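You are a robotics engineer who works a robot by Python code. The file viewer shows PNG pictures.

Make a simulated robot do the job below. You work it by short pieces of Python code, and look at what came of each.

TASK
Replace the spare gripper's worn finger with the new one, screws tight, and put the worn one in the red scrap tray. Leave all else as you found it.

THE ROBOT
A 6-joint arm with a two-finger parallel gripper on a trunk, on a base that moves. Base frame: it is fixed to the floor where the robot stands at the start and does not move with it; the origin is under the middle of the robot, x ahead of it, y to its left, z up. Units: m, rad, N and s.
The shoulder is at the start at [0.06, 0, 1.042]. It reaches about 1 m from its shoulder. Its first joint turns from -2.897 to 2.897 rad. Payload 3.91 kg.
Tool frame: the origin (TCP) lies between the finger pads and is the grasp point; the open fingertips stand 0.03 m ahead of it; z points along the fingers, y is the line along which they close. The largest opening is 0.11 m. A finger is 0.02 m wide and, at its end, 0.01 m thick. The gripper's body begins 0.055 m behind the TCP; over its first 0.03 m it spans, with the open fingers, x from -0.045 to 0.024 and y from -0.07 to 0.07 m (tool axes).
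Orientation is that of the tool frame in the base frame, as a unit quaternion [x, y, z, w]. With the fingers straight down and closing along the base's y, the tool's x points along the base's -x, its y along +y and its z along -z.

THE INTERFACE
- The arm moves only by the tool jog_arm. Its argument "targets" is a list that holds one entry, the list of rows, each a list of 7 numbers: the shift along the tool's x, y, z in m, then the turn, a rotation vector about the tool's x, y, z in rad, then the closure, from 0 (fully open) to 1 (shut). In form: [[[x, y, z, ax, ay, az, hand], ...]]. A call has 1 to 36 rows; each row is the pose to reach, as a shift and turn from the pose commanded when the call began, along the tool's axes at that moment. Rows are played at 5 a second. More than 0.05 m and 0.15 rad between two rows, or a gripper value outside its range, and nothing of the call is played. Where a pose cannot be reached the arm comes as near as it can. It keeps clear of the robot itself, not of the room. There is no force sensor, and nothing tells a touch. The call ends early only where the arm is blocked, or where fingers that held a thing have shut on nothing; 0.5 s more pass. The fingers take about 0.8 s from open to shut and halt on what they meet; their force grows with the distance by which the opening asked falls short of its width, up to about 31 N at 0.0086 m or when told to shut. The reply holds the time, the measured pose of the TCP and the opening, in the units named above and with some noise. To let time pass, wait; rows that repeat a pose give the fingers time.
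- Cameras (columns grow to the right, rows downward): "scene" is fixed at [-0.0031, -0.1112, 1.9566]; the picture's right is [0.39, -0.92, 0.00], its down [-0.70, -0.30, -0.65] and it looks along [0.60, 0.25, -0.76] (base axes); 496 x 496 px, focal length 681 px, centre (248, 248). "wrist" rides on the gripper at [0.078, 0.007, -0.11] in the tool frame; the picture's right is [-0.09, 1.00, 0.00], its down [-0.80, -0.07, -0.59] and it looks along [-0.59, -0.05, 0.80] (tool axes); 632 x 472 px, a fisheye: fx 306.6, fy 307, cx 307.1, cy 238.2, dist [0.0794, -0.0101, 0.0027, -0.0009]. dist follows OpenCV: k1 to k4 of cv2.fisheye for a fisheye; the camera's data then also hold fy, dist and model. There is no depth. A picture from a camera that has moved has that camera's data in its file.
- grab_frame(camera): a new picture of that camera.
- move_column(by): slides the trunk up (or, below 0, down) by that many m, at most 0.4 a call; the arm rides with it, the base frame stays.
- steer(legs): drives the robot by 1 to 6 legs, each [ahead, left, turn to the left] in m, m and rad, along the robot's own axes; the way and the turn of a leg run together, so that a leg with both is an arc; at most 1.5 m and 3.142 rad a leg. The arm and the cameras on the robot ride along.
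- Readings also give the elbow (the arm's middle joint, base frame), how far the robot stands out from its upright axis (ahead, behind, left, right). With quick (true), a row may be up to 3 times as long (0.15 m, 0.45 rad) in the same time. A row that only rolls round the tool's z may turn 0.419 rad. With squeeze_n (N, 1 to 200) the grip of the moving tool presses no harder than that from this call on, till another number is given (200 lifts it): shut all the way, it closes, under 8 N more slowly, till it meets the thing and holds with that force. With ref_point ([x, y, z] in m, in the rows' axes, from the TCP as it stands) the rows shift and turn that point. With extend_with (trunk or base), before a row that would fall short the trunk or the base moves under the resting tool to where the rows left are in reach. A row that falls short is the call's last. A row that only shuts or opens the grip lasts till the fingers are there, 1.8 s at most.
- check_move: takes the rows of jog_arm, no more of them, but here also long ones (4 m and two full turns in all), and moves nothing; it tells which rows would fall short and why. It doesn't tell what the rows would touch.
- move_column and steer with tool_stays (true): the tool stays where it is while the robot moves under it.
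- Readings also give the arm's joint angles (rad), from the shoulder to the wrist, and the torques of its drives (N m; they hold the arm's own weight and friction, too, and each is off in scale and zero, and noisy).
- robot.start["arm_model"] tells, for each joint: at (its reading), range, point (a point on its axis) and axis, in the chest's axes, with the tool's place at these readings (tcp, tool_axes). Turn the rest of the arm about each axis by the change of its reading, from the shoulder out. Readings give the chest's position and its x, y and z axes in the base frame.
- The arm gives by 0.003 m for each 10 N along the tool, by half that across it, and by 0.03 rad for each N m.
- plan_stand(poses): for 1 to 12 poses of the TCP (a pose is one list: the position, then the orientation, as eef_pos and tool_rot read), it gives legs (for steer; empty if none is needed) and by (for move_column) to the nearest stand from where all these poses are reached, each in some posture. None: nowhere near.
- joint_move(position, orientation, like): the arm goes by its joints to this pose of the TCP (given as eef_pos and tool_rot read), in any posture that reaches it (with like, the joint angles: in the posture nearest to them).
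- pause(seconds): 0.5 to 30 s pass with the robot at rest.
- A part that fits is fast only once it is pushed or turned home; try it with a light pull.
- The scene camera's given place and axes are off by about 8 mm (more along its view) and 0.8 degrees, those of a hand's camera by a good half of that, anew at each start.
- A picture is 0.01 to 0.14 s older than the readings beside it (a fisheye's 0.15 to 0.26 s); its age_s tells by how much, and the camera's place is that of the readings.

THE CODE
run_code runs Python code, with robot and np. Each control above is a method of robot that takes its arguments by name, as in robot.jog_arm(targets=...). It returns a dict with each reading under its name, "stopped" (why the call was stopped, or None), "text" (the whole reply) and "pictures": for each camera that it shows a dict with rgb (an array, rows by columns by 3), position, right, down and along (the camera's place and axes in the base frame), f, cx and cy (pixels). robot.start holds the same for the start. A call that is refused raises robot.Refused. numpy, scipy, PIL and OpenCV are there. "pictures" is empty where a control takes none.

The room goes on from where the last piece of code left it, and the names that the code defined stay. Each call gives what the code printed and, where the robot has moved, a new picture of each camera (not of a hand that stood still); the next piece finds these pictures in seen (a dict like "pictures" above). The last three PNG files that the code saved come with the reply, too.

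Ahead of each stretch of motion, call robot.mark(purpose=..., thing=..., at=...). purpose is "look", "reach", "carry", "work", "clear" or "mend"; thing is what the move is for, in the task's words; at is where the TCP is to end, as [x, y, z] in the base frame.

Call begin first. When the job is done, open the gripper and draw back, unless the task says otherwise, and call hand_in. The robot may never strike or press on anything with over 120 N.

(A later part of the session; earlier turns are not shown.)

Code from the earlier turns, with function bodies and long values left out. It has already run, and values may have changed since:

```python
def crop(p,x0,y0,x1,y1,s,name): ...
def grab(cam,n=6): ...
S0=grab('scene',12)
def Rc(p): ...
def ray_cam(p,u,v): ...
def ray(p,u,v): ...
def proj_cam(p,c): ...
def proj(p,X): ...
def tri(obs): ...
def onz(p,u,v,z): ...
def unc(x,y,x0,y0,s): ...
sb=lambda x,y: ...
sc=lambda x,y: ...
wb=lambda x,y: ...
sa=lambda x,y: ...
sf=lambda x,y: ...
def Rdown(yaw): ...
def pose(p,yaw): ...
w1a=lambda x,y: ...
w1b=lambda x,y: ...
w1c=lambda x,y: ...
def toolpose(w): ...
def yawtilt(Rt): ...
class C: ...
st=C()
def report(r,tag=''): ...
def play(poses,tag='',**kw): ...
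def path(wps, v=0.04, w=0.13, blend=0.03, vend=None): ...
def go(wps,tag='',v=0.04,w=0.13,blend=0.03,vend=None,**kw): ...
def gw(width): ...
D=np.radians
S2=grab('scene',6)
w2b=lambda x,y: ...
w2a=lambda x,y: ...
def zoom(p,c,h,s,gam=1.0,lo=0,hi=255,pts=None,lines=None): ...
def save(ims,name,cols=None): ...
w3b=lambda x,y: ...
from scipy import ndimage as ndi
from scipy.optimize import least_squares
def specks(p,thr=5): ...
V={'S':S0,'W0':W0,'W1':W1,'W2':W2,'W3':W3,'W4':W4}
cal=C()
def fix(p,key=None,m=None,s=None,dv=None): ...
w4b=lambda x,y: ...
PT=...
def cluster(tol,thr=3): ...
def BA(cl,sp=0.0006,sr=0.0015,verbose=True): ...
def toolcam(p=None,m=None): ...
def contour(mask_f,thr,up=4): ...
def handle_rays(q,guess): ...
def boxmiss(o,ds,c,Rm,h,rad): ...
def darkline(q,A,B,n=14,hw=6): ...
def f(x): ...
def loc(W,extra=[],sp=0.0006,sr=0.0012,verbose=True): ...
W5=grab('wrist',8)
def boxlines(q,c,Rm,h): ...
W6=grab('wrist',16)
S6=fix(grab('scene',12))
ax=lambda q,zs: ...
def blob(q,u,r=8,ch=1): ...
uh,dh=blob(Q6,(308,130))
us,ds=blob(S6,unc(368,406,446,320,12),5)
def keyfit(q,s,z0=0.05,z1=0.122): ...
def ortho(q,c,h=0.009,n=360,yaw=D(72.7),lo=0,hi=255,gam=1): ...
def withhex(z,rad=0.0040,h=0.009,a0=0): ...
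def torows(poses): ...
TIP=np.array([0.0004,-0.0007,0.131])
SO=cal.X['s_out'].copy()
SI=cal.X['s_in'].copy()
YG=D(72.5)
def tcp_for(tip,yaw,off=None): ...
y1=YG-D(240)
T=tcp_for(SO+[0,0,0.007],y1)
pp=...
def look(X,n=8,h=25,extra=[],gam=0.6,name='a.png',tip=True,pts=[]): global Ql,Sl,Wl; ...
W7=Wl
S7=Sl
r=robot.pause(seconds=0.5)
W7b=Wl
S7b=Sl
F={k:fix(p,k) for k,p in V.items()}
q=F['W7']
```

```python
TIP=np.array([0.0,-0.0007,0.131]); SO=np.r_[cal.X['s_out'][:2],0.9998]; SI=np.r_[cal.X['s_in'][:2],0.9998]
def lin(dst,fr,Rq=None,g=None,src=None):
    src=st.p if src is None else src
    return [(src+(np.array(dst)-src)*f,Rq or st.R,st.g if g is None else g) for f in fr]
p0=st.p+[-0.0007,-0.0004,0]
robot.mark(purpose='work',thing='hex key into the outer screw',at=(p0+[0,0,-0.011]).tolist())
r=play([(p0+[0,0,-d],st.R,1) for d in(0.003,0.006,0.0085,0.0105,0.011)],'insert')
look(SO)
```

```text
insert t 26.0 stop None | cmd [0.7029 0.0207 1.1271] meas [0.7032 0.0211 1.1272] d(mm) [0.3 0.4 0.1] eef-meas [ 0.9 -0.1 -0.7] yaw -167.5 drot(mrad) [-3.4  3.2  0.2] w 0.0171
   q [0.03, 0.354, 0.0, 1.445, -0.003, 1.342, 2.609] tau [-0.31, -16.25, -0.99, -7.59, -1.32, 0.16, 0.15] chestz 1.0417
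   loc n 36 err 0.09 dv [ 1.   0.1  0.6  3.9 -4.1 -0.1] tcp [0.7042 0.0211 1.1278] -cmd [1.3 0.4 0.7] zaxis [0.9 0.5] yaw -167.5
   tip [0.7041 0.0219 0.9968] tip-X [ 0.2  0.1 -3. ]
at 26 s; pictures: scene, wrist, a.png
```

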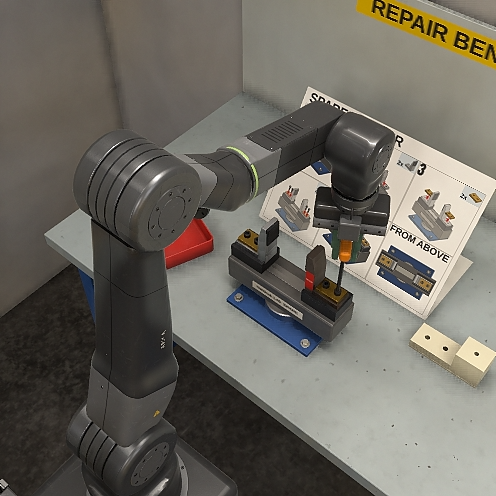

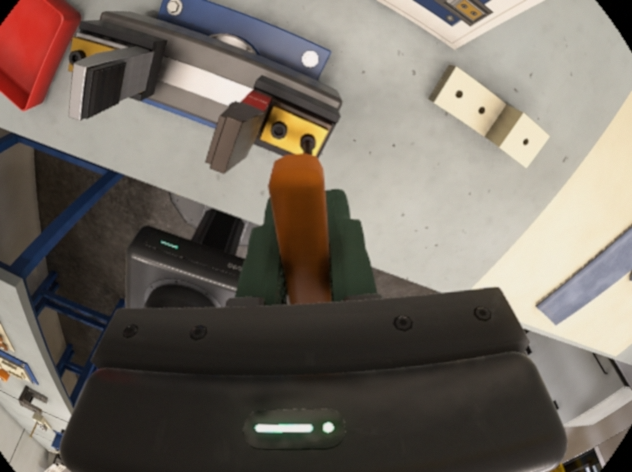

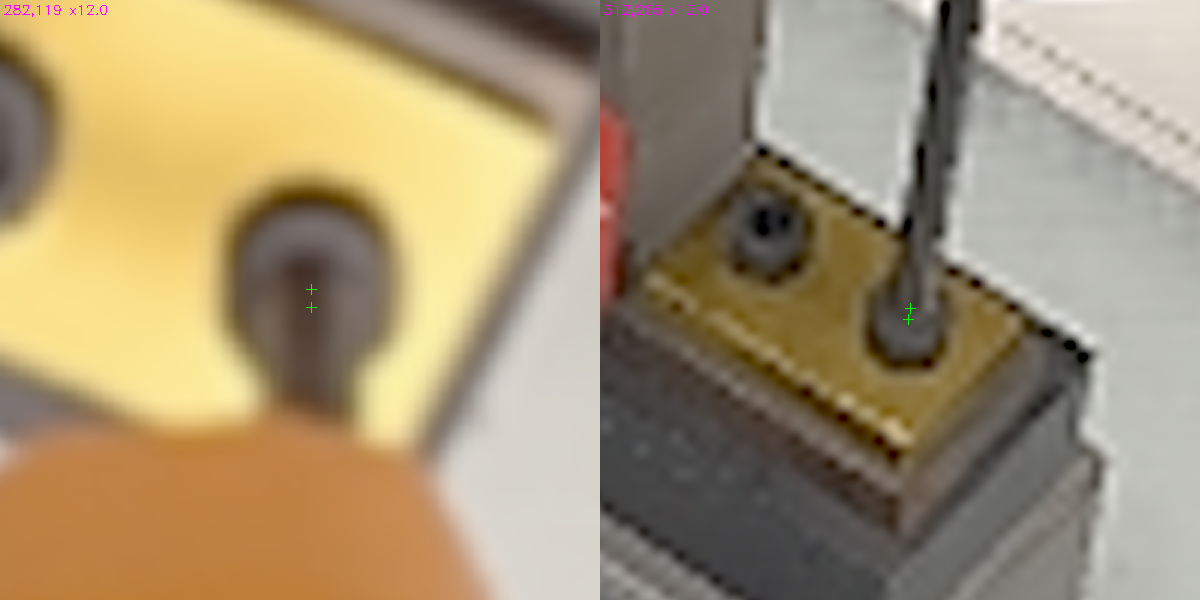

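```python
st.yaw=y1
def turn(dyaw,dz=0.0,step=0.36,tag='turn',pre=[],ramp=(0.3,0.6),tail=(0.5,0.15),**kw):
    base=pre[-1][0] if pre else st.p
    tip=base+Rdown(st.yaw).apply(TIP); n=0
    while (sum(ramp)+sum(tail)+n)*step<abs(dyaw): n+=1
    s=np.cumsum(list(ramp)+[1]*n+list(tail)); s=s/s[-1]
    poses=list(pre)+[(tcp_for(tip+[0,0,dz*f],st.yaw+dyaw*f),Rdown(st.yaw+dyaw*f),st.g) for f in s]
    return poses
pp=turn(D(240),0.001)
try: print(robot.check_move(targets=[torows(pp)])['text'])
except robot.Refused as e: print(e)
robot.mark(purpose='work',thing='outer screw (loosen)',at=(st.p+[0,0,-0.002]).tolist())
pp=turn(D(60),0,step=0.14,pre=[(st.p+[0,0,-0.002],st.R,1)])
r=play(pp,'crack'); st.yaw+=D(60)
look(SO)
```

```text
every row is in reach
crack t 28.5 stop None | cmd [0.7034 0.0212 1.1251] meas [0.7035 0.0194 1.127 ] d(mm) [ 0.1 -1.8  1.9] eef-meas [-0.5  1.3  0.1] yaw -107.8 drot(mrad) [ 4.  -5.4 -4.7] w 0.0171
   q [0.037, 0.354, 0.0, 1.443, 0.005, 1.34, 1.559] tau [0.17, -14.3, -0.9, -6.7, -1.23, 0.06, 0.03] chestz 1.0417
   loc n 14 err 0.25 dv [  0.1   1.1   0.5  -0.2  -1.  -14.1] tcp [0.7036 0.0205 1.1274] -cmd [ 0.2 -0.7  2.3] zaxis [6.4 3.7] yaw -108.6
   tip [0.7038 0.0212 0.9964] tip-X [-0.1 -0.6 -3.4]
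at 29 s; pictures: scene, wrist, a.png
```

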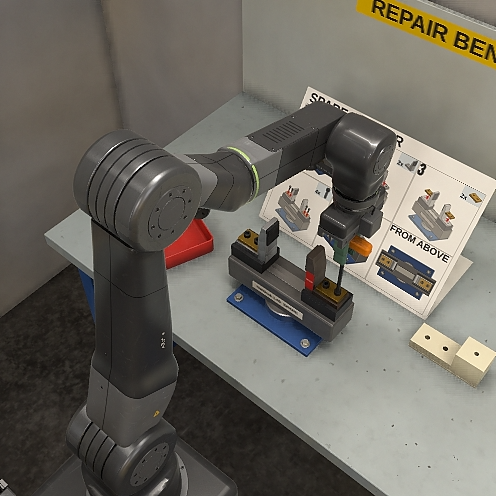

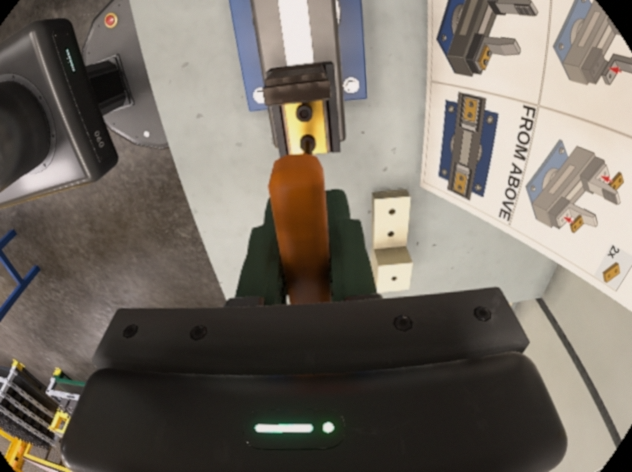

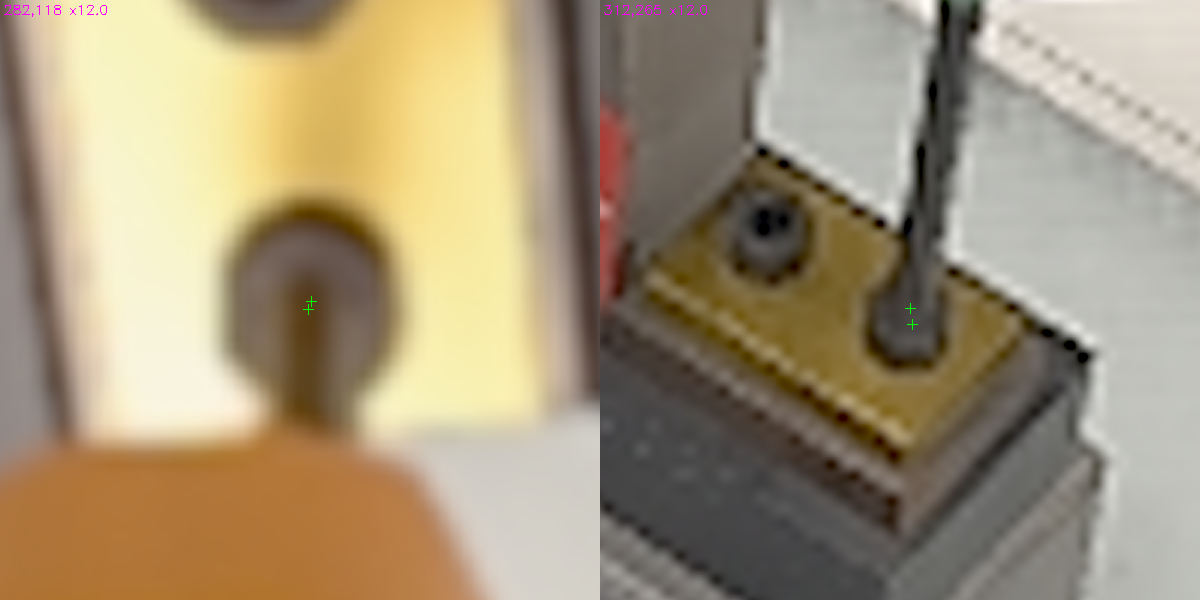

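```python
pp=turn(D(240),0.0012,step=0.36)
r=play(pp,'stroke1'); st.yaw+=D(240)
def loc(W,extra=[],sp=0.0008,sr=0.003,verbose=True):
    s=specks(W,3); best=(-1e9,0)
    for a in np.arange(-.08,.0801,.004):
        U=proj(fix(W,dv=np.r_[0,0,0,0,0,a]),cal.specks); d=np.linalg.norm(U[None]-s[:,None,:2],axis=2).min(1) if len(s) else np.array([9.])
        best=max(best,(np.exp(-d*d/12).sum()-abs(a)*10,a))
    dv=np.r_[0,0,0,0,0,best[1]]; e=np.zeros(1); us=[]
    for tol in(5,1.5):
        U=proj(fix(W,dv=dv),cal.specks); Xs=[];us=[]
        for u,v,a in s:
            d=np.linalg.norm(U-[u,v],axis=1)
            if d.min()<tol: Xs.append(cal.specks[d.argmin()]); us.append((u,v))
        for X,u in extra: Xs.append(X); us.append(u)
        if Xs:
            Xs=np.array(Xs);us=np.array(us)
            o=least_squares(lambda x:np.r_[((proj(fix(W,dv=x),Xs)-us)/0.3).ravel(),x/np.r_[[sp]*3,sr,sr,.02]],dv,x_scale=1e-3,loss='soft_l1',f_scale=2); dv=o.x; e=np.abs(o.fun[:-6])*.3
    q=fix(W,dv=dv); q['dv']=dv
    if verbose: print('   loc n',len(us),'err %.2f'%np.median(e),'dv',np.round(dv*1e3,1),'tcp',q['tp'],'-cmd',np.round((q['tp']-st.p)*1e3,1),'zaxis',np.round(q['tR'][:2,2]*1e3,1),'yaw %.1f'%np.degrees(np.arctan2(-q['tR'][1,0],-q['tR'][0,0])))
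    return q
look(SO)
```

```text
stroke1 t 31.8 stop None | cmd [0.7022 0.0209 1.1263] meas [0.702  0.0211 1.1277] d(mm) [-0.2  0.2  1.4] eef-meas [ 0.1  0.6 -0.7] yaw 132.1 drot(mrad) [ 2.1 -6.1 -6.5] w 0.0171
   q [0.035, 0.349, 0.0, 1.449, 0.005, 1.337, -2.627] tau [0.0, -14.14, -1.0, -5.98, -1.58, 0.36, 0.12] chestz 1.0417
   loc n 23 err 0.07 dv [  0.5   0.2   0.6  -3.2   1.8 -74.7] tcp [0.7026 0.0213 1.1284] -cmd [0.4 0.4 2.1] zaxis [ 4.3 -1.5] yaw 127.8
   tip [0.7037 0.0216 0.9974] tip-X [-0.2 -0.3 -2.4]
at 32 s; pictures: scene, wrist, a.png
```

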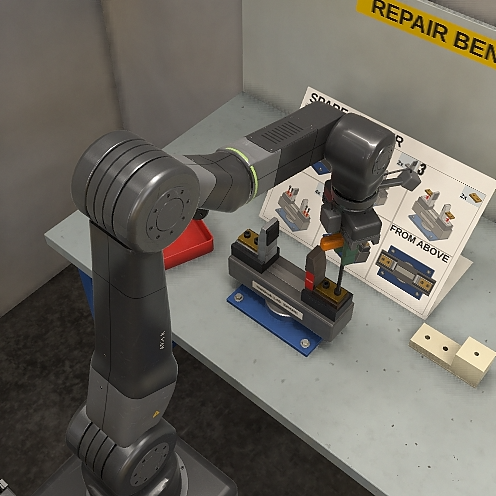

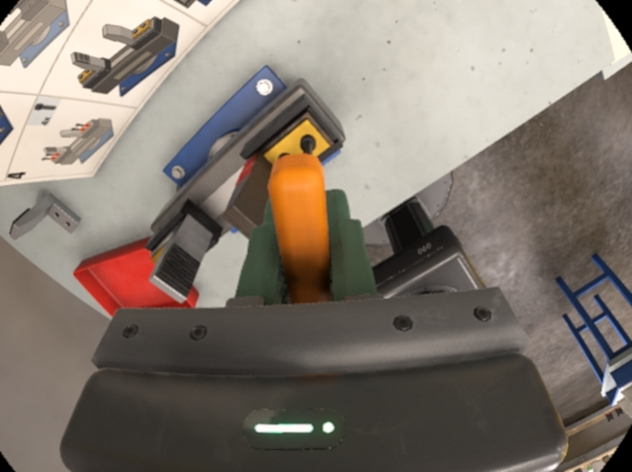

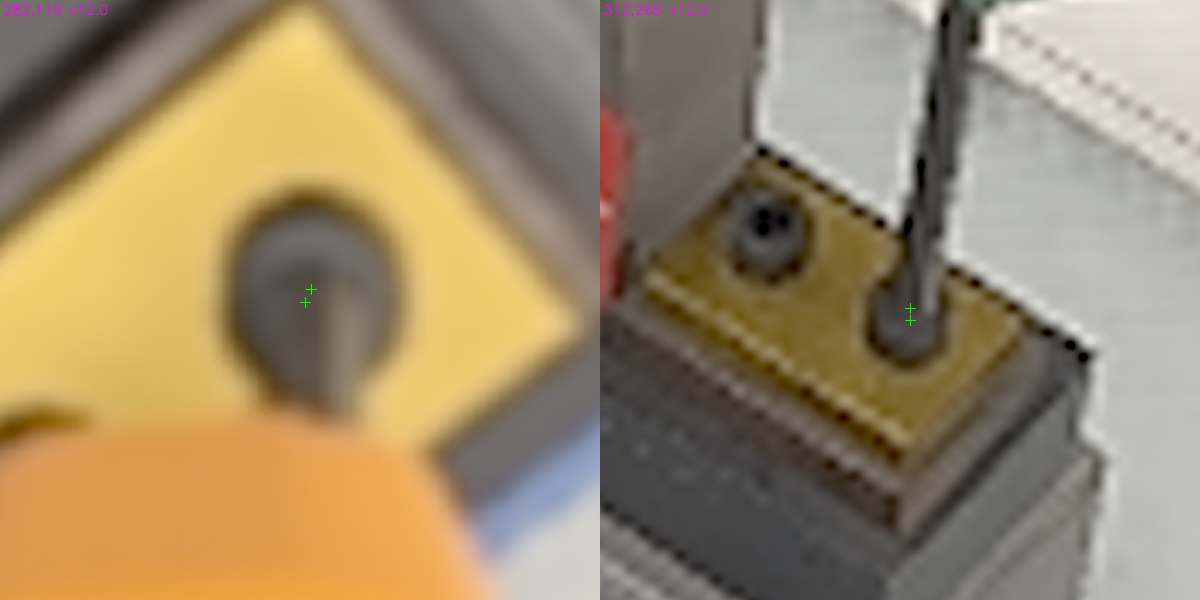

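```python
AXO=st.p+Rdown(st.yaw).apply(TIP); print(AXO)
robot.mark(purpose='work',thing='outer screw (loosen)',at=(st.p+[0,0,0.009]).tolist())
r=play(lin(st.p+[0,0,0.009],[.4,.85,1]),'lift')
look(SO)
```

```text
[0.7027 0.0214 0.9953]
lift t 32.7 stop None | cmd [0.7022 0.0209 1.1353] meas [0.7021 0.0208 1.1373] d(mm) [-0.1 -0.1  2. ] eef-meas [ 0.4  1.2 -1.1] yaw 132.2 drot(mrad) [-2.5  1.4 -5.7] w 0.0171
   q [0.031, 0.344, 0.0, 1.433, -0.002, 1.363, -2.621] tau [0.13, -15.89, -1.05, -7.9, -1.25, -0.02, 0.03] chestz 1.0417
   loc n 12 err 0.54 dv [ 0.  0. -0.  0. -0.  0.] tcp [0.7021 0.0208 1.1373] -cmd [-0.1 -0.1  2. ] zaxis [-1.4 -2.5] yaw 132.2
   tip [0.7024 0.021  1.0063] tip-X [-1.5 -0.8  6.5]
at 33 s; pictures: scene, wrist, a.png
```

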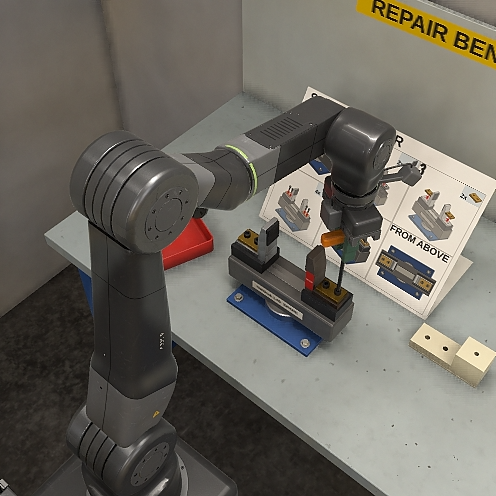

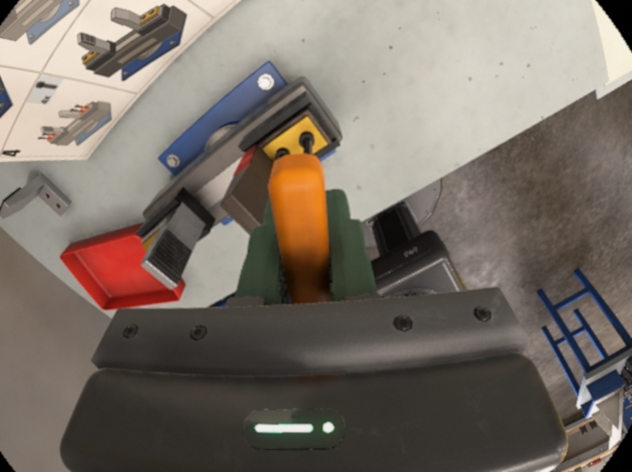

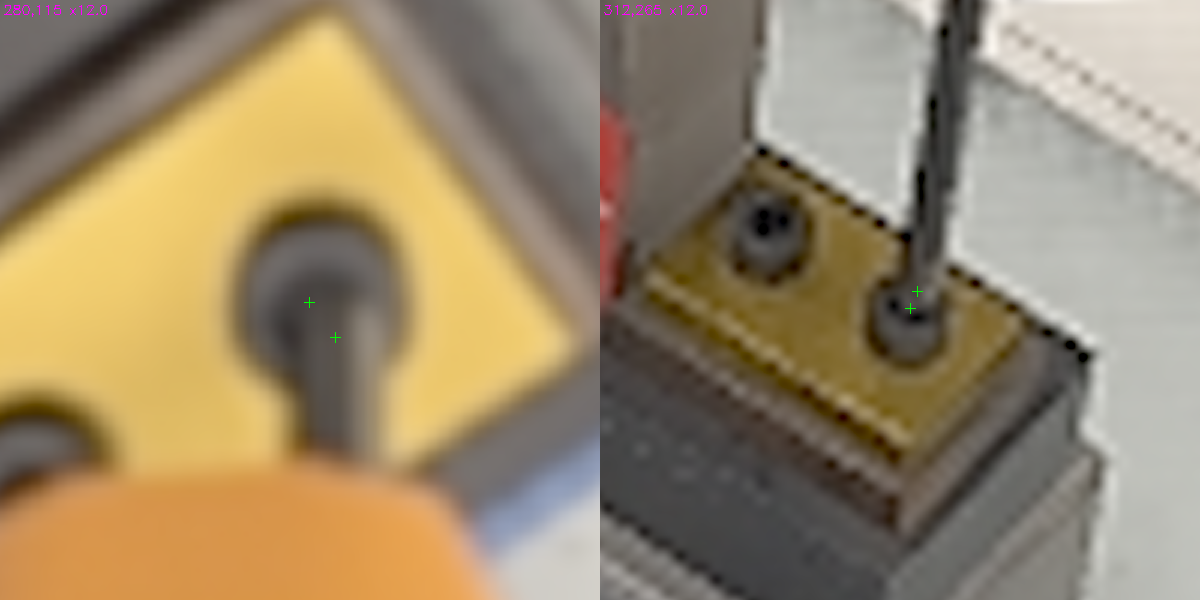

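```python
import inspect
_ls=least_squares
def least_squares(f,x0,**k):
    x0=np.array(x0,float); o=_ls(lambda d:f(x0+d),np.zeros_like(x0),**k); o.x=o.x+x0; return o
def rollrows(tip0,tip1,ya,yb,step=0.38,ramp=(0.4,0.8),tail=(0.6,0.2),g=1.0):
    n=0
    while (sum(ramp)+sum(tail)+n)*step<abs(yb-ya): n+=1
    s=np.cumsum(list(ramp)+[1]*n+list(tail)); s=s/s[-1]; tip0=np.array(tip0,float); tip1=np.array(tip1,float)
    return [(tcp_for(tip0+(tip1-tip0)*f,ya+(yb-ya)*f),Rdown(ya+(yb-ya)*f),g) for f in s]
def zrows(xy,zs,yaw,g=1.0): return [(tcp_for(np.r_[xy[:2],z],yaw),Rdown(yaw),g) for z in zs]
def tipcmd(): return st.p+st.R.apply(TIP)
AXO=np.array([0.7031,0.0215]); YA=YG-D(242); YB=YG+D(60)
zs=0.9953
pp=rollrows(tipcmd(),np.r_[AXO,zs+0.009],YB,YA)+zrows(AXO,zs+np.array([.006,.003,.001,0]),YA)
r=play(pp,'reseat'); look(SO)
```

```text
reseat t 36.9 stop None | cmd [0.7032 0.0208 1.1263] meas [0.7037 0.0218 1.1275] d(mm) [0.4 1.  1.2] eef-meas [ 0.6 -0.3 -0.3] yaw -169.5 drot(mrad) [-2.1 -3.1  0.8] w 0.0171
   q [0.033, 0.353, 0.0, 1.445, 0.0, 1.34, 2.642] tau [-0.34, -15.24, -0.89, -6.47, -1.41, -0.15, 0.12] chestz 1.0418
   loc n 33 err 0.09 dv [ 1.1 -1.   0.8  4.7  6.9 -0.9] tcp [0.7048 0.0208 1.1283] -cmd [ 1.6 -0.   2. ] zaxis [-3.9  2.6] yaw -169.5
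   tip [0.7042 0.0218 0.9973] tip-X [ 0.3 -0.  -2.5]
at 37 s; pictures: scene, wrist, a.png
```

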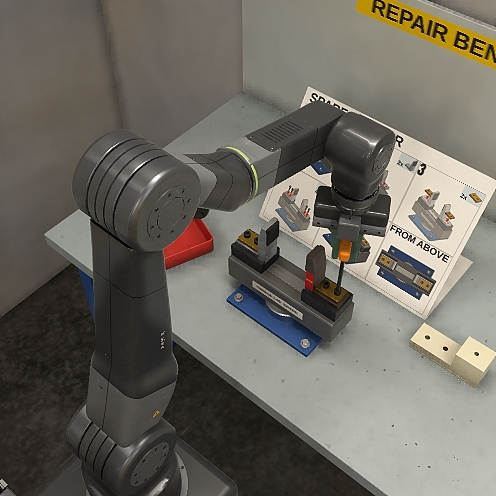

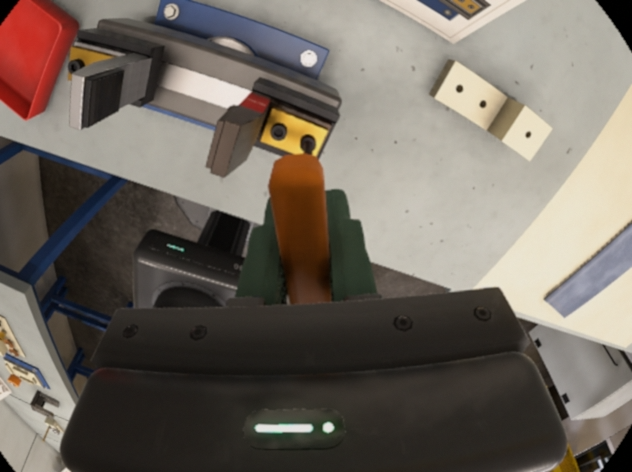

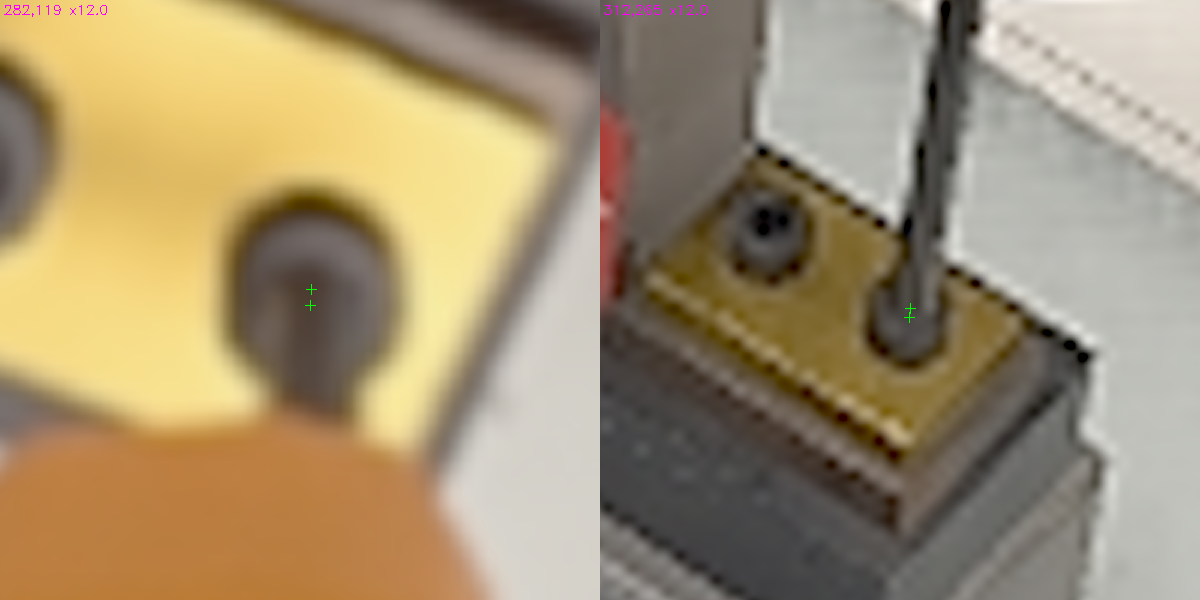

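```python
def stroke(AX,zs,dz=0.0009,ya=None,yb=None,lift=0.009):
    ya=YA if ya is None else ya; yb=YB if yb is None else yb
    r=play(rollrows(np.r_[AX,zs],np.r_[AX,zs+dz],ya,yb),'stroke')
    if lift: r=play(zrows(AX,zs+dz+lift*np.array([.4,.85,1]),yb),'lift')
    return zs+dz
def reseat(AX,zs,ya=None,yb=None):
    ya=YA if ya is None else ya; yb=YB if yb is None else yb
    return play(rollrows(tipcmd(),np.r_[AX,zs+0.009],yb,ya)+zrows(AX,zs+np.array([.006,.003,.001,0]),ya),'reseat')
zs=stroke(AXO,zs); look(SO)
```

```text
stroke t 40.4 stop None | cmd [0.7026 0.021  1.1272] meas [0.7025 0.0214 1.1297] d(mm) [-0.1  0.4  2.5] eef-meas [-0.4  1.4 -2.1] yaw 132.4 drot(mrad) [ 3.7  0.4 -1.6] w 0.0171
   q [0.035, 0.353, 0.0, 1.443, 0.005, 1.346, -2.63] tau [0.07, -14.42, -0.91, -6.15, -1.32, -0.01, 0.06] chestz 1.0417
lift t 41.5 stop None | cmd [0.7026 0.021  1.1362] meas [0.7035 0.021  1.1373] d(mm) [ 0.9 -0.   1.1] eef-meas [ 0.3  0.8 -1. ] yaw 132.1 drot(mrad) [-1.8  2.4 -7.7] w 0.0171
   q [0.033, 0.346, 0.0, 1.428, 0.0, 1.367, -2.623] tau [0.08, -16.14, -0.97, -7.9, -1.26, 0.02, 0.05] chestz 1.0417
   loc n 23 err 0.09 dv [-0.5 -0.6 -1.3  3.  -0.9  1.4] tcp [0.703  0.0204 1.136 ] -cmd [ 0.4 -0.6 -0.2] zaxis [-1.5  1.2] yaw 132.1
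   tip [0.7033 0.0211 1.005 ] tip-X [-0.6 -0.8  5.2]
at 41 s; pictures: scene, wrist, a.png
```

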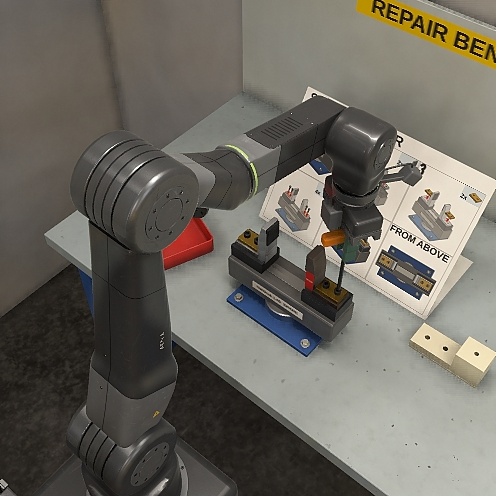

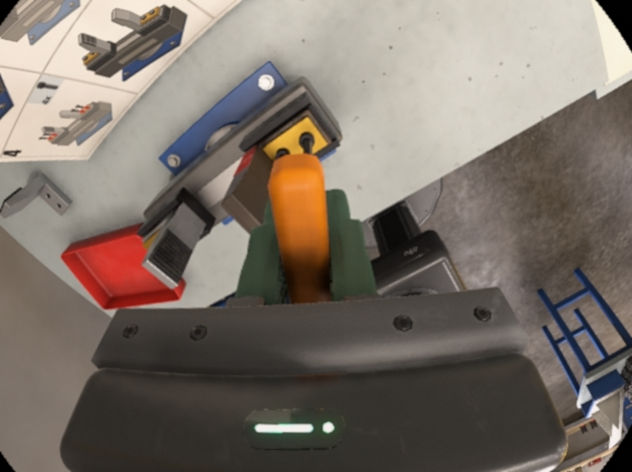

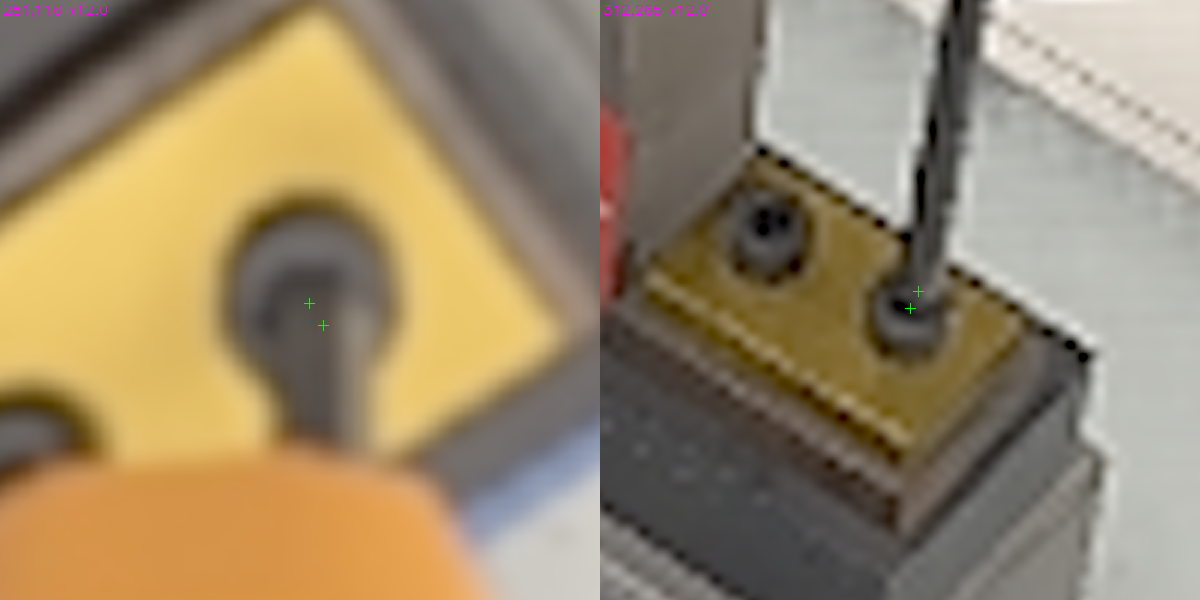

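```python
SH={'o2':Sl}
zs+=0.0005
reseat(AXO,zs)
assert st.mp[2]-st.p[2]<0.0028
zs=stroke(AXO,zs,0.0011); look(SO); SH['o3']=Sl
save([zoom(s,proj(Sl,SO),12,16,0.6,pts=[proj(Sl,SO)]) for s in [S0]+list(SH.values())],'b.png')
```

```text
reseat t 45.7 stop None | cmd [0.7032 0.0208 1.1277] meas [0.7025 0.0217 1.1286] d(mm) [-0.7  0.9  0.9] eef-meas [ 0.7 -0.5 -0.8] yaw -169.2 drot(mrad) [ 4.1 -1.5  5.3] w 0.0171
   q [0.035, 0.354, 0.0, 1.44, 0.003, 1.349, 2.634] tau [0.34, -15.79, -0.77, -6.77, -1.51, -0.02, 0.1] chestz 1.0417
stroke t 49.4 stop None | cmd [0.7026 0.021  1.1288] meas [0.7023 0.0209 1.1294] d(mm) [-0.3 -0.1  0.6] eef-meas [ 1.3  0.8 -0.4] yaw 132.5 drot(mrad) [ 4.4 -1.4  0.6] w 0.0171
   q [0.035, 0.351, 0.0, 1.442, 0.003, 1.349, -2.632] tau [0.27, -15.77, -0.89, -6.65, -1.52, -0.03, 0.07] chestz 1.0417
lift t 50.4 stop None | cmd [0.7026 0.021  1.1378] meas [0.7025 0.0211 1.1369] d(mm) [-0.1  0.1 -0.9] eef-meas [ 0.2 -0.1 -0.8] yaw 132.4 drot(mrad) [-2.8  0.6 -1.1] w 0.0171
   q [0.033, 0.344, 0.0, 1.429, 0.0, 1.367, -2.628] tau [-0.23, -16.39, -0.81, -8.11, -1.23, 0.02, 0.04] chestz 1.0417
   loc n 25 err 0.09 dv [ 0.1 -0.3 -0.   2.3 -0.2  0.2] tcp [0.7026 0.0208 1.1368] -cmd [ 0.  -0.2 -1. ] zaxis [-0.4 -0.5] yaw 132.4
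   tip [0.703  0.0212 1.0058] tip-X [-0.9 -0.6  6. ]
at 50 s; pictures: scene, wrist, a.png, b.png
```

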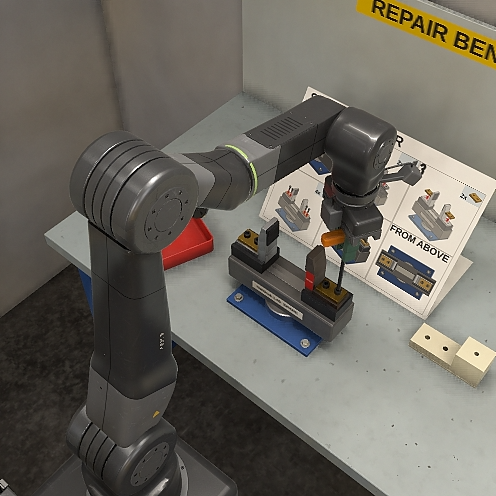

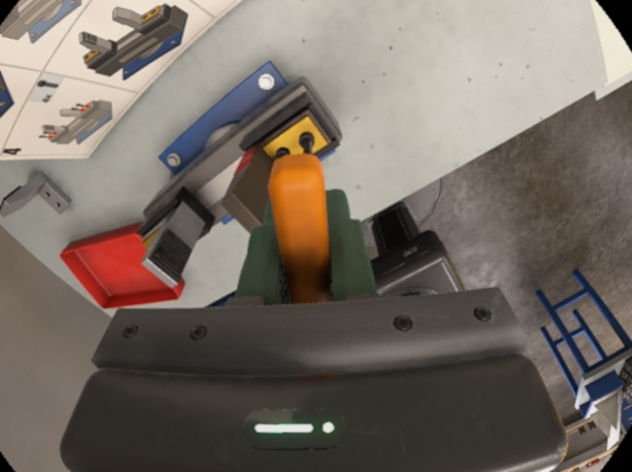

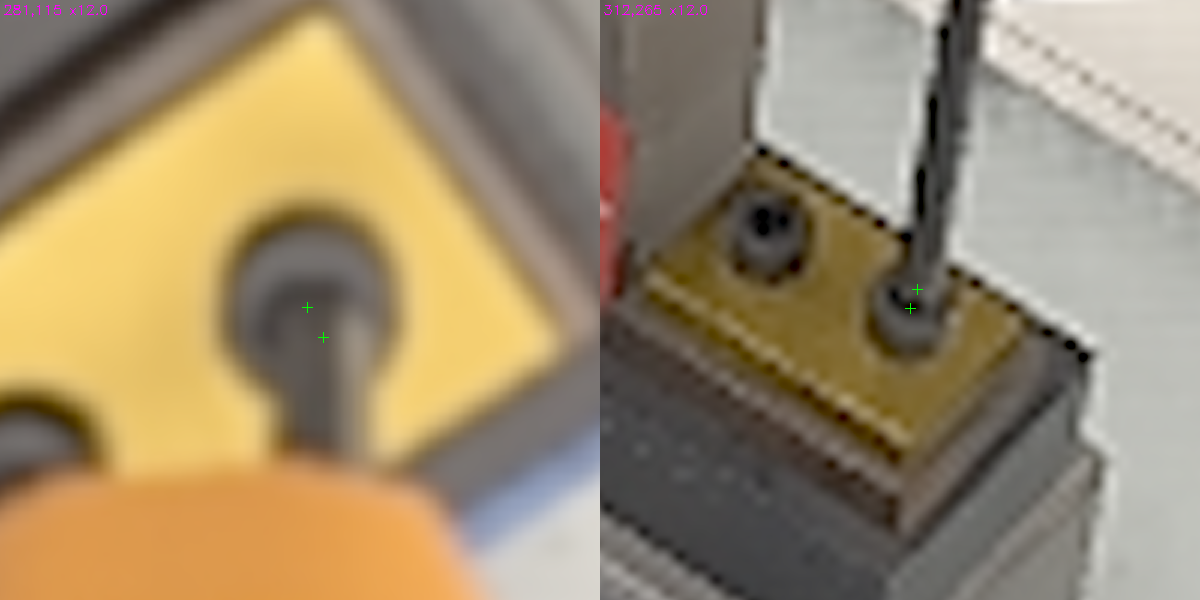

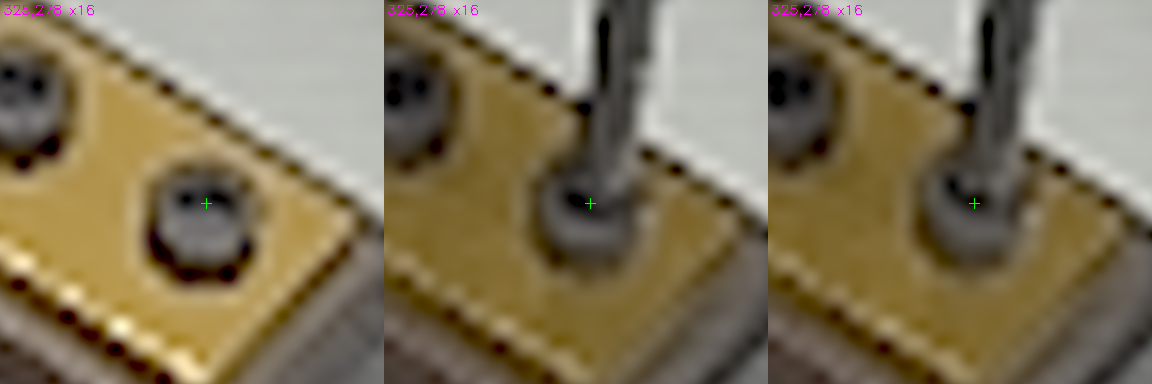

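```python
def lowedge(s,X):
    im=s['rgb'].astype(float); ch=im[...,0]-im[...,2]; u=proj(F['S'],X); d=proj(F['S'],X-[0,0,.001])-u; k=np.linalg.norm(d); d/=k; n=np.array([d[1],-d[0]])
    t=np.arange(1.0,7.01,.1); prof=np.mean([ndi.map_coordinates(ch,[u[1]+t*d[1]+a*n[1],u[0]+t*d[0]+a*n[0]],order=1) for a in np.arange(-2.5,2.6,.25)],0)
    um=proj(F['S'],(SO+SI)/2-[0,0,.0075]); gold=np.median(ch[int(um[1])-2:int(um[1])+4,int(um[0])-1:int(um[0])+2])
    return round((7.05-np.sum(prof/gold)*.1)/k,2),round((7.05-np.sum(prof/prof[-10:].mean())*.1)/k,2),gold
for k,s in {'S0':S0,'S2':S2,'S7':S7,'S7b':S7b,**SH}.items(): print(k,lowedge(s,SO),lowedge(s,SI))
def shiftfit(a,b,X):
    u=proj(F['S'],X); d=proj(F['S'],X+[0,0,.001])-u; yy,xx=np.mgrid[2:7.1:.5,-4.5:4.6:.5]
    smp=lambda s,o:np.stack([ndi.map_coordinates(ndi.gaussian_filter(s['rgb'][...,c].astype(float),.6),[u[1]+yy+o[1],u[0]+xx+o[0]],order=3) for c in range(3)]).ravel()
    A=smp(a,[0,0]); o=least_squares(lambda x:smp(b,d*x[0]+[x[1],0])*x[2]-A,[0,0,1]); return o.x.round(2)
print(shiftfit(S7b,SH['o2'],SO),shiftfit(S7b,SH['o3'],SO),shiftfit(SH['o2'],SH['o3'],SO))
```

```text
S0 (np.float64(13.72), np.float64(13.29), np.float64(105.0)) (np.float64(14.16), np.float64(13.53), np.float64(105.0))
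S2 (np.float64(13.09), np.float64(13.05), np.float64(87.5)) (np.float64(13.95), np.float64(13.29), np.float64(87.5))
S7 (np.float64(12.06), np.float64(12.6), np.float64(62.0)) (np.float64(13.47), np.float64(12.85), np.float64(62.0))
S7b (np.float64(11.93), np.float64(12.6), np.float64(61.0)) (np.float64(13.38), np.float64(12.82), np.float64(61.0))
o2 (np.float64(10.94), np.float64(10.91), np.float64(60.0)) (np.float64(13.58), np.float64(12.78), np.float64(60.0))
o3 (np.float64(9.95), np.float64(10.41), np.float64(59.0)) (np.float64(13.53), np.float64(12.84), np.float64(59.0))
[ 1.87 -0.21  1.1 ] [ 2.68 -0.28  1.09] [ 0.74 -0.08  0.98]
at 50 s; pictures: none, as the robot has not moved
```

```python
zs=0.9972
reseat(AXO,zs)
assert st.mp[2]-st.p[2]<0.0028
zs=stroke(AXO,zs,0.00083); look(SO); SH['o4']=Sl
print(shiftfit(S7b,Sl,SO),shiftfit(SH['o3'],Sl,SO),lowedge(Sl,SO))
save([zoom(s,proj(Sl,SO),12,14,0.6,pts=[proj(Sl,SO)]) for s in [S7b]+list(SH.values())],'b.png')
```

```text
reseat t 54.4 stop None | cmd [0.7032 0.0208 1.1282] meas [0.7022 0.0204 1.1345] d(mm) [-1.  -0.4  6.3] eef-meas [-0.1  1.5 -0.7] yaw -169.6 drot(mrad) [-2.9  0.2 -2.2] w 0.0171
   q [0.033, 0.349, 0.0, 1.433, 0.0, 1.36, 2.642] tau [-0.44, -9.06, -0.93, -2.57, -0.55, -0.5, 0.09] chestz 1.0426
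Traceback (most recent call last):
  File "code32", line 4, in <module>
    assert st.mp[2]-st.p[2]<0.0028
           ^^^^^^^^^^^^^^^^^^^^^^^
AssertionError
at 54 s; pictures: scene, wrist
```

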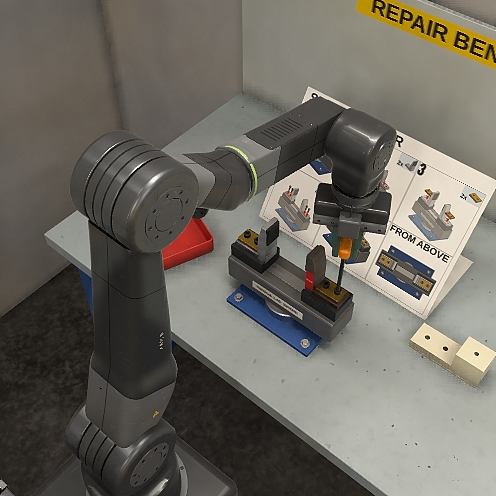

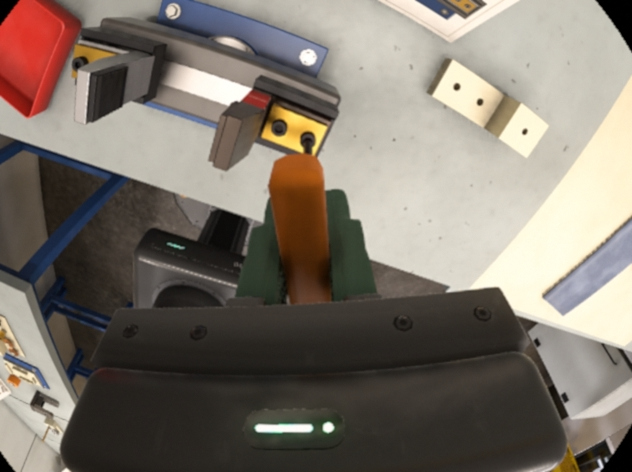

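```python
look(SO+[0,0,.0025],12,h=18)
print(Ql['tp']+Ql['tR']@TIP, st.mp+st.mR.apply(TIP))
def handle_shift(Wa,Wb):
    f=lambda W:(W['rgb'][140:200,260:340,0].astype(float)-W['rgb'][140:200,260:340,1])/(W['rgb'][140:200,260:340,0]+5.)
    m=lambda W:f(W)>0.3
    return [np.array(np.nonzero(m(W))).mean(1).round(2) for W in(Wa,Wb)]
print(handle_shift(W7b,Wl))
save([zoom(W7b,(305,155),35,8,.6),zoom(Wl,(305,155),35,8,.6)],'b.png')
```

```text
loc n 34 err 0.09 dv [ 1.   0.8 -0.1  1.3  0.6  2.5] tcp [0.7032 0.0212 1.1344] -cmd [-0.   0.4  6.2] zaxis [-0.8 -1.6] yaw -169.5
   tip [0.7029 0.0217 1.0034] tip-X [-1.  -0.2  1.1]
[0.7029 0.0217 1.0034] [0.7021 0.0207 1.0035]
[array([37.94, 37.06]), array([38.02, 36.95])]
at 54 s; pictures: a.png, b.png
```

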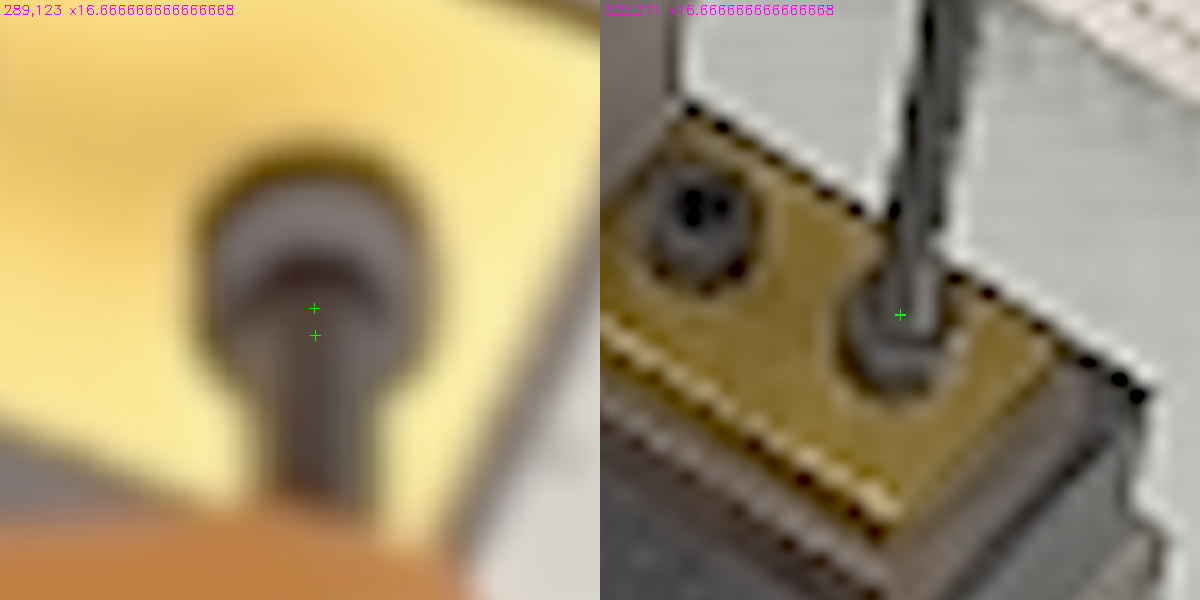

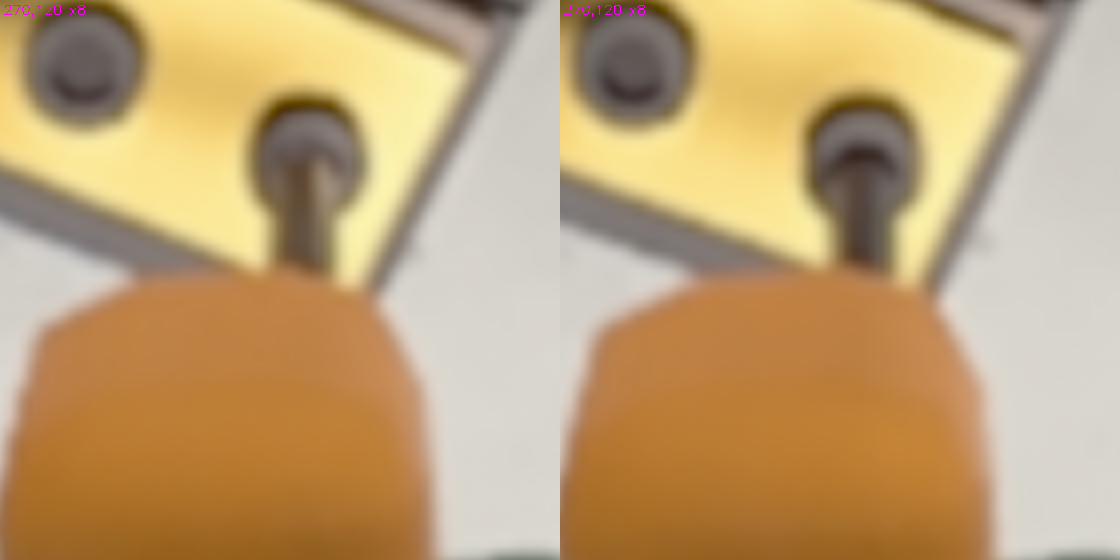

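```python
AXO=np.array([0.7040,0.0220])
robot.mark(purpose='mend',thing='hex key into the outer screw',at=tcp_for(np.r_[AXO,zs],YA).tolist())
r=play(zrows(AXO,zs+np.array([.0055,.0075,.006,.003,.001,0]),YA),'reseat')
look(SO+[0,0,.0025],8,h=18)
assert st.mp[2]-st.p[2]<0.0028
robot.mark(purpose='work',thing='outer screw (loosen)',at=tcp_for(np.r_[AXO,zs+.01],YB).tolist())
zs=stroke(AXO,zs,0.00083); look(SO); SH['o4']=Sl
print(shiftfit(S7b,Sl,SO),shiftfit(SH['o3'],Sl,SO),lowedge(Sl,SO))
save([zoom(s,proj(Sl,SO),12,14,0.6,pts=[proj(Sl,SO)]) for s in [S7b]+list(SH.values())],'b.png')
```

```text
reseat t 55.9 stop None | cmd [0.7041 0.0213 1.1282] meas [0.7042 0.0208 1.1296] d(mm) [ 0.1 -0.5  1.4] eef-meas [ 0.4  0.3 -0.6] yaw -169.5 drot(mrad) [-3.1  2.8  0.6] w 0.0171
   q [0.03, 0.356, 0.0, 1.438, -0.003, 1.351, 2.646] tau [-1.11, -14.22, -0.93, -5.76, -0.92, -0.49, 0.09] chestz 1.0424
   loc n 37 err 0.07 dv [ 1.2 -0.1  0.3  4.9  2.8 -1. ] tcp [0.7054 0.0206 1.13  ] -cmd [ 1.3 -0.7  1.8] zaxis [-5.6  1.7] yaw -169.5
   tip [0.7046 0.0216 0.999 ] tip-X [ 0.6 -0.3 -3.3]
stroke t 59.6 stop None | cmd [0.7035 0.0215 1.129 ] meas [0.7027 0.0204 1.1317] d(mm) [-0.7 -1.2  2.7] eef-meas [ 1.   2.6 -1.3] yaw 132.5 drot(mrad) [-3.1  0.8  0.4] w 0.0171
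   q [0.03, 0.351, 0.0, 1.44, -0.002, 1.349, -2.625] tau [-0.83, -14.76, -1.11, -7.08, -1.19, -0.41, 0.01] chestz 1.042
lift t 60.5 stop None | cmd [0.7035 0.0215 1.138 ] meas [0.704  0.0208 1.1382] d(mm) [ 0.5 -0.8  0.1] eef-meas [ 0.4 -0.2  1. ] yaw 132.5 drot(mrad) [-1.9  1.9 -0.8] w 0.0171
   q [0.031, 0.346, 0.0, 1.424, -0.002, 1.37, -2.627] tau [-0.52, -16.17, -0.82, -7.82, -1.36, 0.02, 0.07] chestz 1.042
   loc n 23 err 0.08 dv [-0.2 -0.9 -0.4  0.4 -0.9  0.6] tcp [0.7038 0.0199 1.1378] -cmd [ 0.3 -1.7 -0.2] zaxis [-1.  -1.5] yaw 132.5
   tip [0.7041 0.0201 1.0068] tip-X [ 0.2 -1.7  7. ]
[ 3.18 -0.24  1.11] [0.41 0.04 1.01] (np.float64(10.06), np.float64(10.43), np.float64(59.0))
at 61 s; pictures: scene, wrist, a.png, b.png
```

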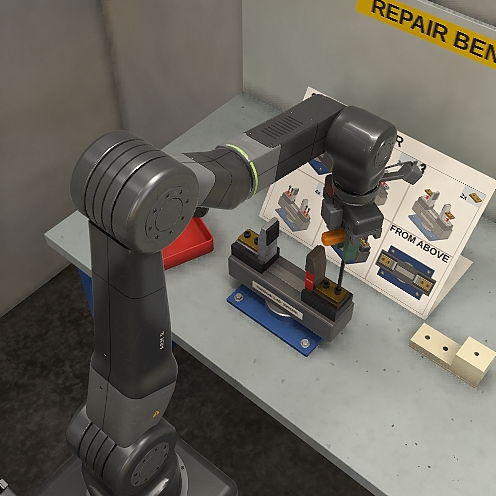

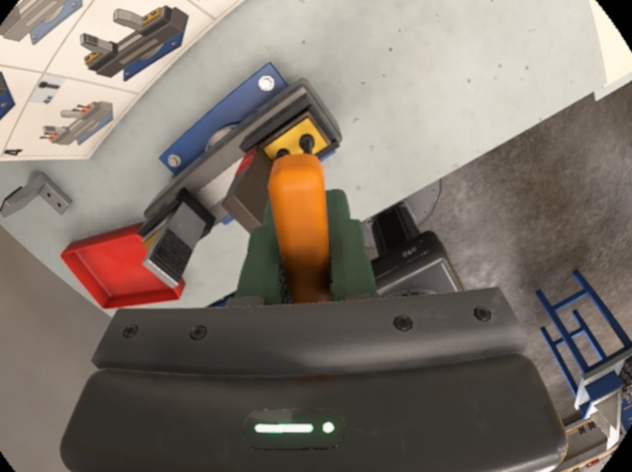

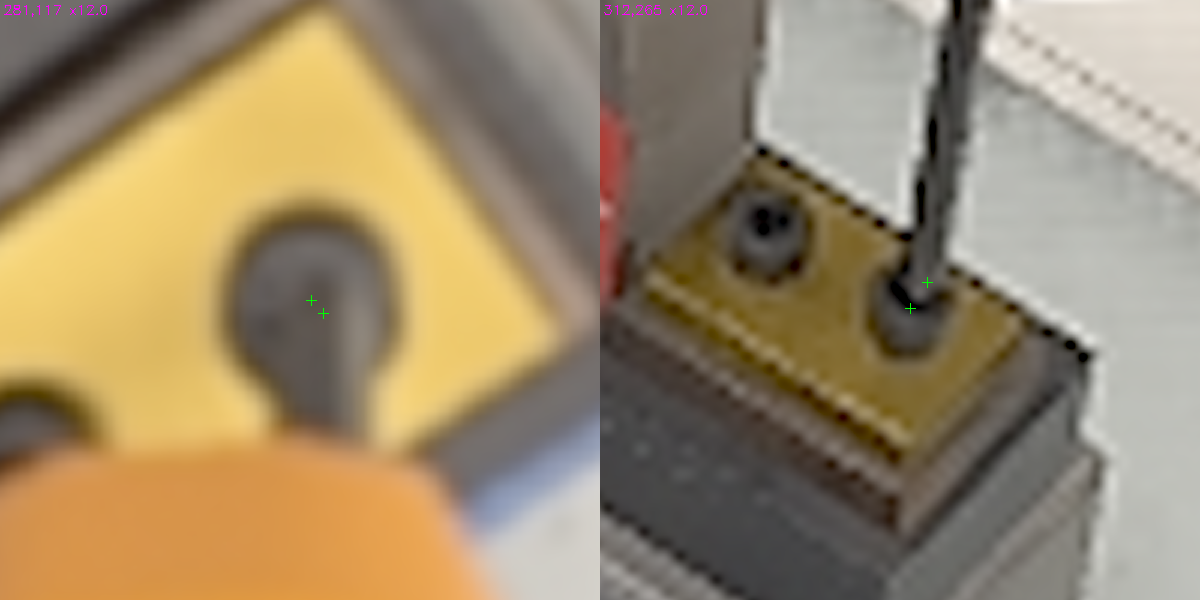

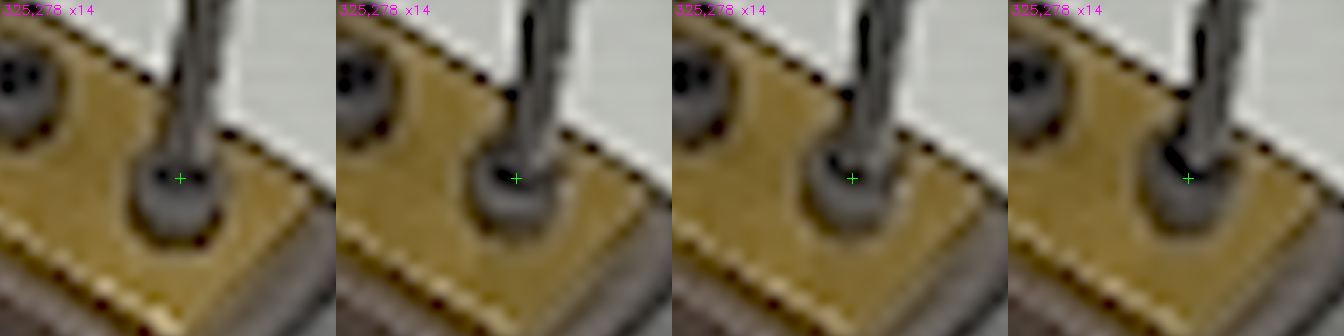

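```python
def scene_lat(s,q,zt0=0.085,zt1=0.118):
    # sideways offset (m, along the returned horizontal direction) of the shaft from where q puts it
    A=q['tp']+q['tR']@(TIP*[1,.75,0]+[0,0,zt0]); B=q['tp']+q['tR']@(TIP*[1,.9,0]+[0,0,zt1])
    U,w=darkline(s,A,B,12); n=np.cross(B-s['position'],[0,0,1.]); n/=np.linalg.norm(n); P=proj(s,np.linspace(A,B,12))
    k=(proj(s,B+n*.001)-proj(s,B)); e=(U-P)@k/(k@k)
    return np.median(e)*1e-3,n
def hover_err(X,n=6):
    look(X,n,h=18); t=Ql['tp']+Ql['tR']@TIP; e,nv=scene_lat(Sl,Ql); t2=st.mp+st.mR.apply(TIP)
    est=t+nv*e*0.6
    print('   wrist',np.round((t-X)[:2]*1e3,1),'scene lat',round(e*1e3,1),nv[:2].round(2),'reading',np.round((t2-X)[:2]*1e3,1),'est',np.round((est-X)[:2]*1e3,1))
    return (est-X)[:2]
def rewind(AX,z,ya,yb): return play(rollrows(tipcmd(),np.r_[AX,z],ya,yb,tail=(0.6,0.25,0.04)),'rewind')
def seat(AX,zs,ya): return play(zrows(AX,zs+np.array([.007,.004,.0015,0]),ya),'seat')
AXO=np.array([0.7038,0.0223])
rewind(AXO,zs+0.0095,YB,YA); e=hover_err(SO+[0,0,.0033])
print(zs)
```

```text
rewind t 64.2 stop None | cmd [0.7039 0.0216 1.1385] meas [0.7031 0.0212 1.1389] d(mm) [-0.8 -0.4  0.3] eef-meas [ 1.4 -0.2  0.8] yaw -169.8 drot(mrad) [ 0.1 -0.4 -5. ] w 0.0171
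   q [0.031, 0.346, 0.0, 1.422, 0.002, 1.374, 2.646] tau [0.04, -16.01, -1.02, -7.52, -1.24, -0.07, 0.06] chestz 1.042
   loc n 34 err 0.08 dv [ 2.5 -0.3 -0.1  2.4  1.  26.3] tcp [0.7056 0.0209 1.1387] -cmd [ 1.7 -0.7  0.2] zaxis [-0.6  2.4] yaw -168.3
   tip [0.7054 0.0219 1.0077] tip-X [1.5 0.1 4.6]
   wrist [1.5 0.1] scene lat -0.9 [ 0.18 -0.98] reading [-0.9  0. ] est [1.4 0.6]
0.99803
at 64 s; pictures: scene, wrist, a.png
```

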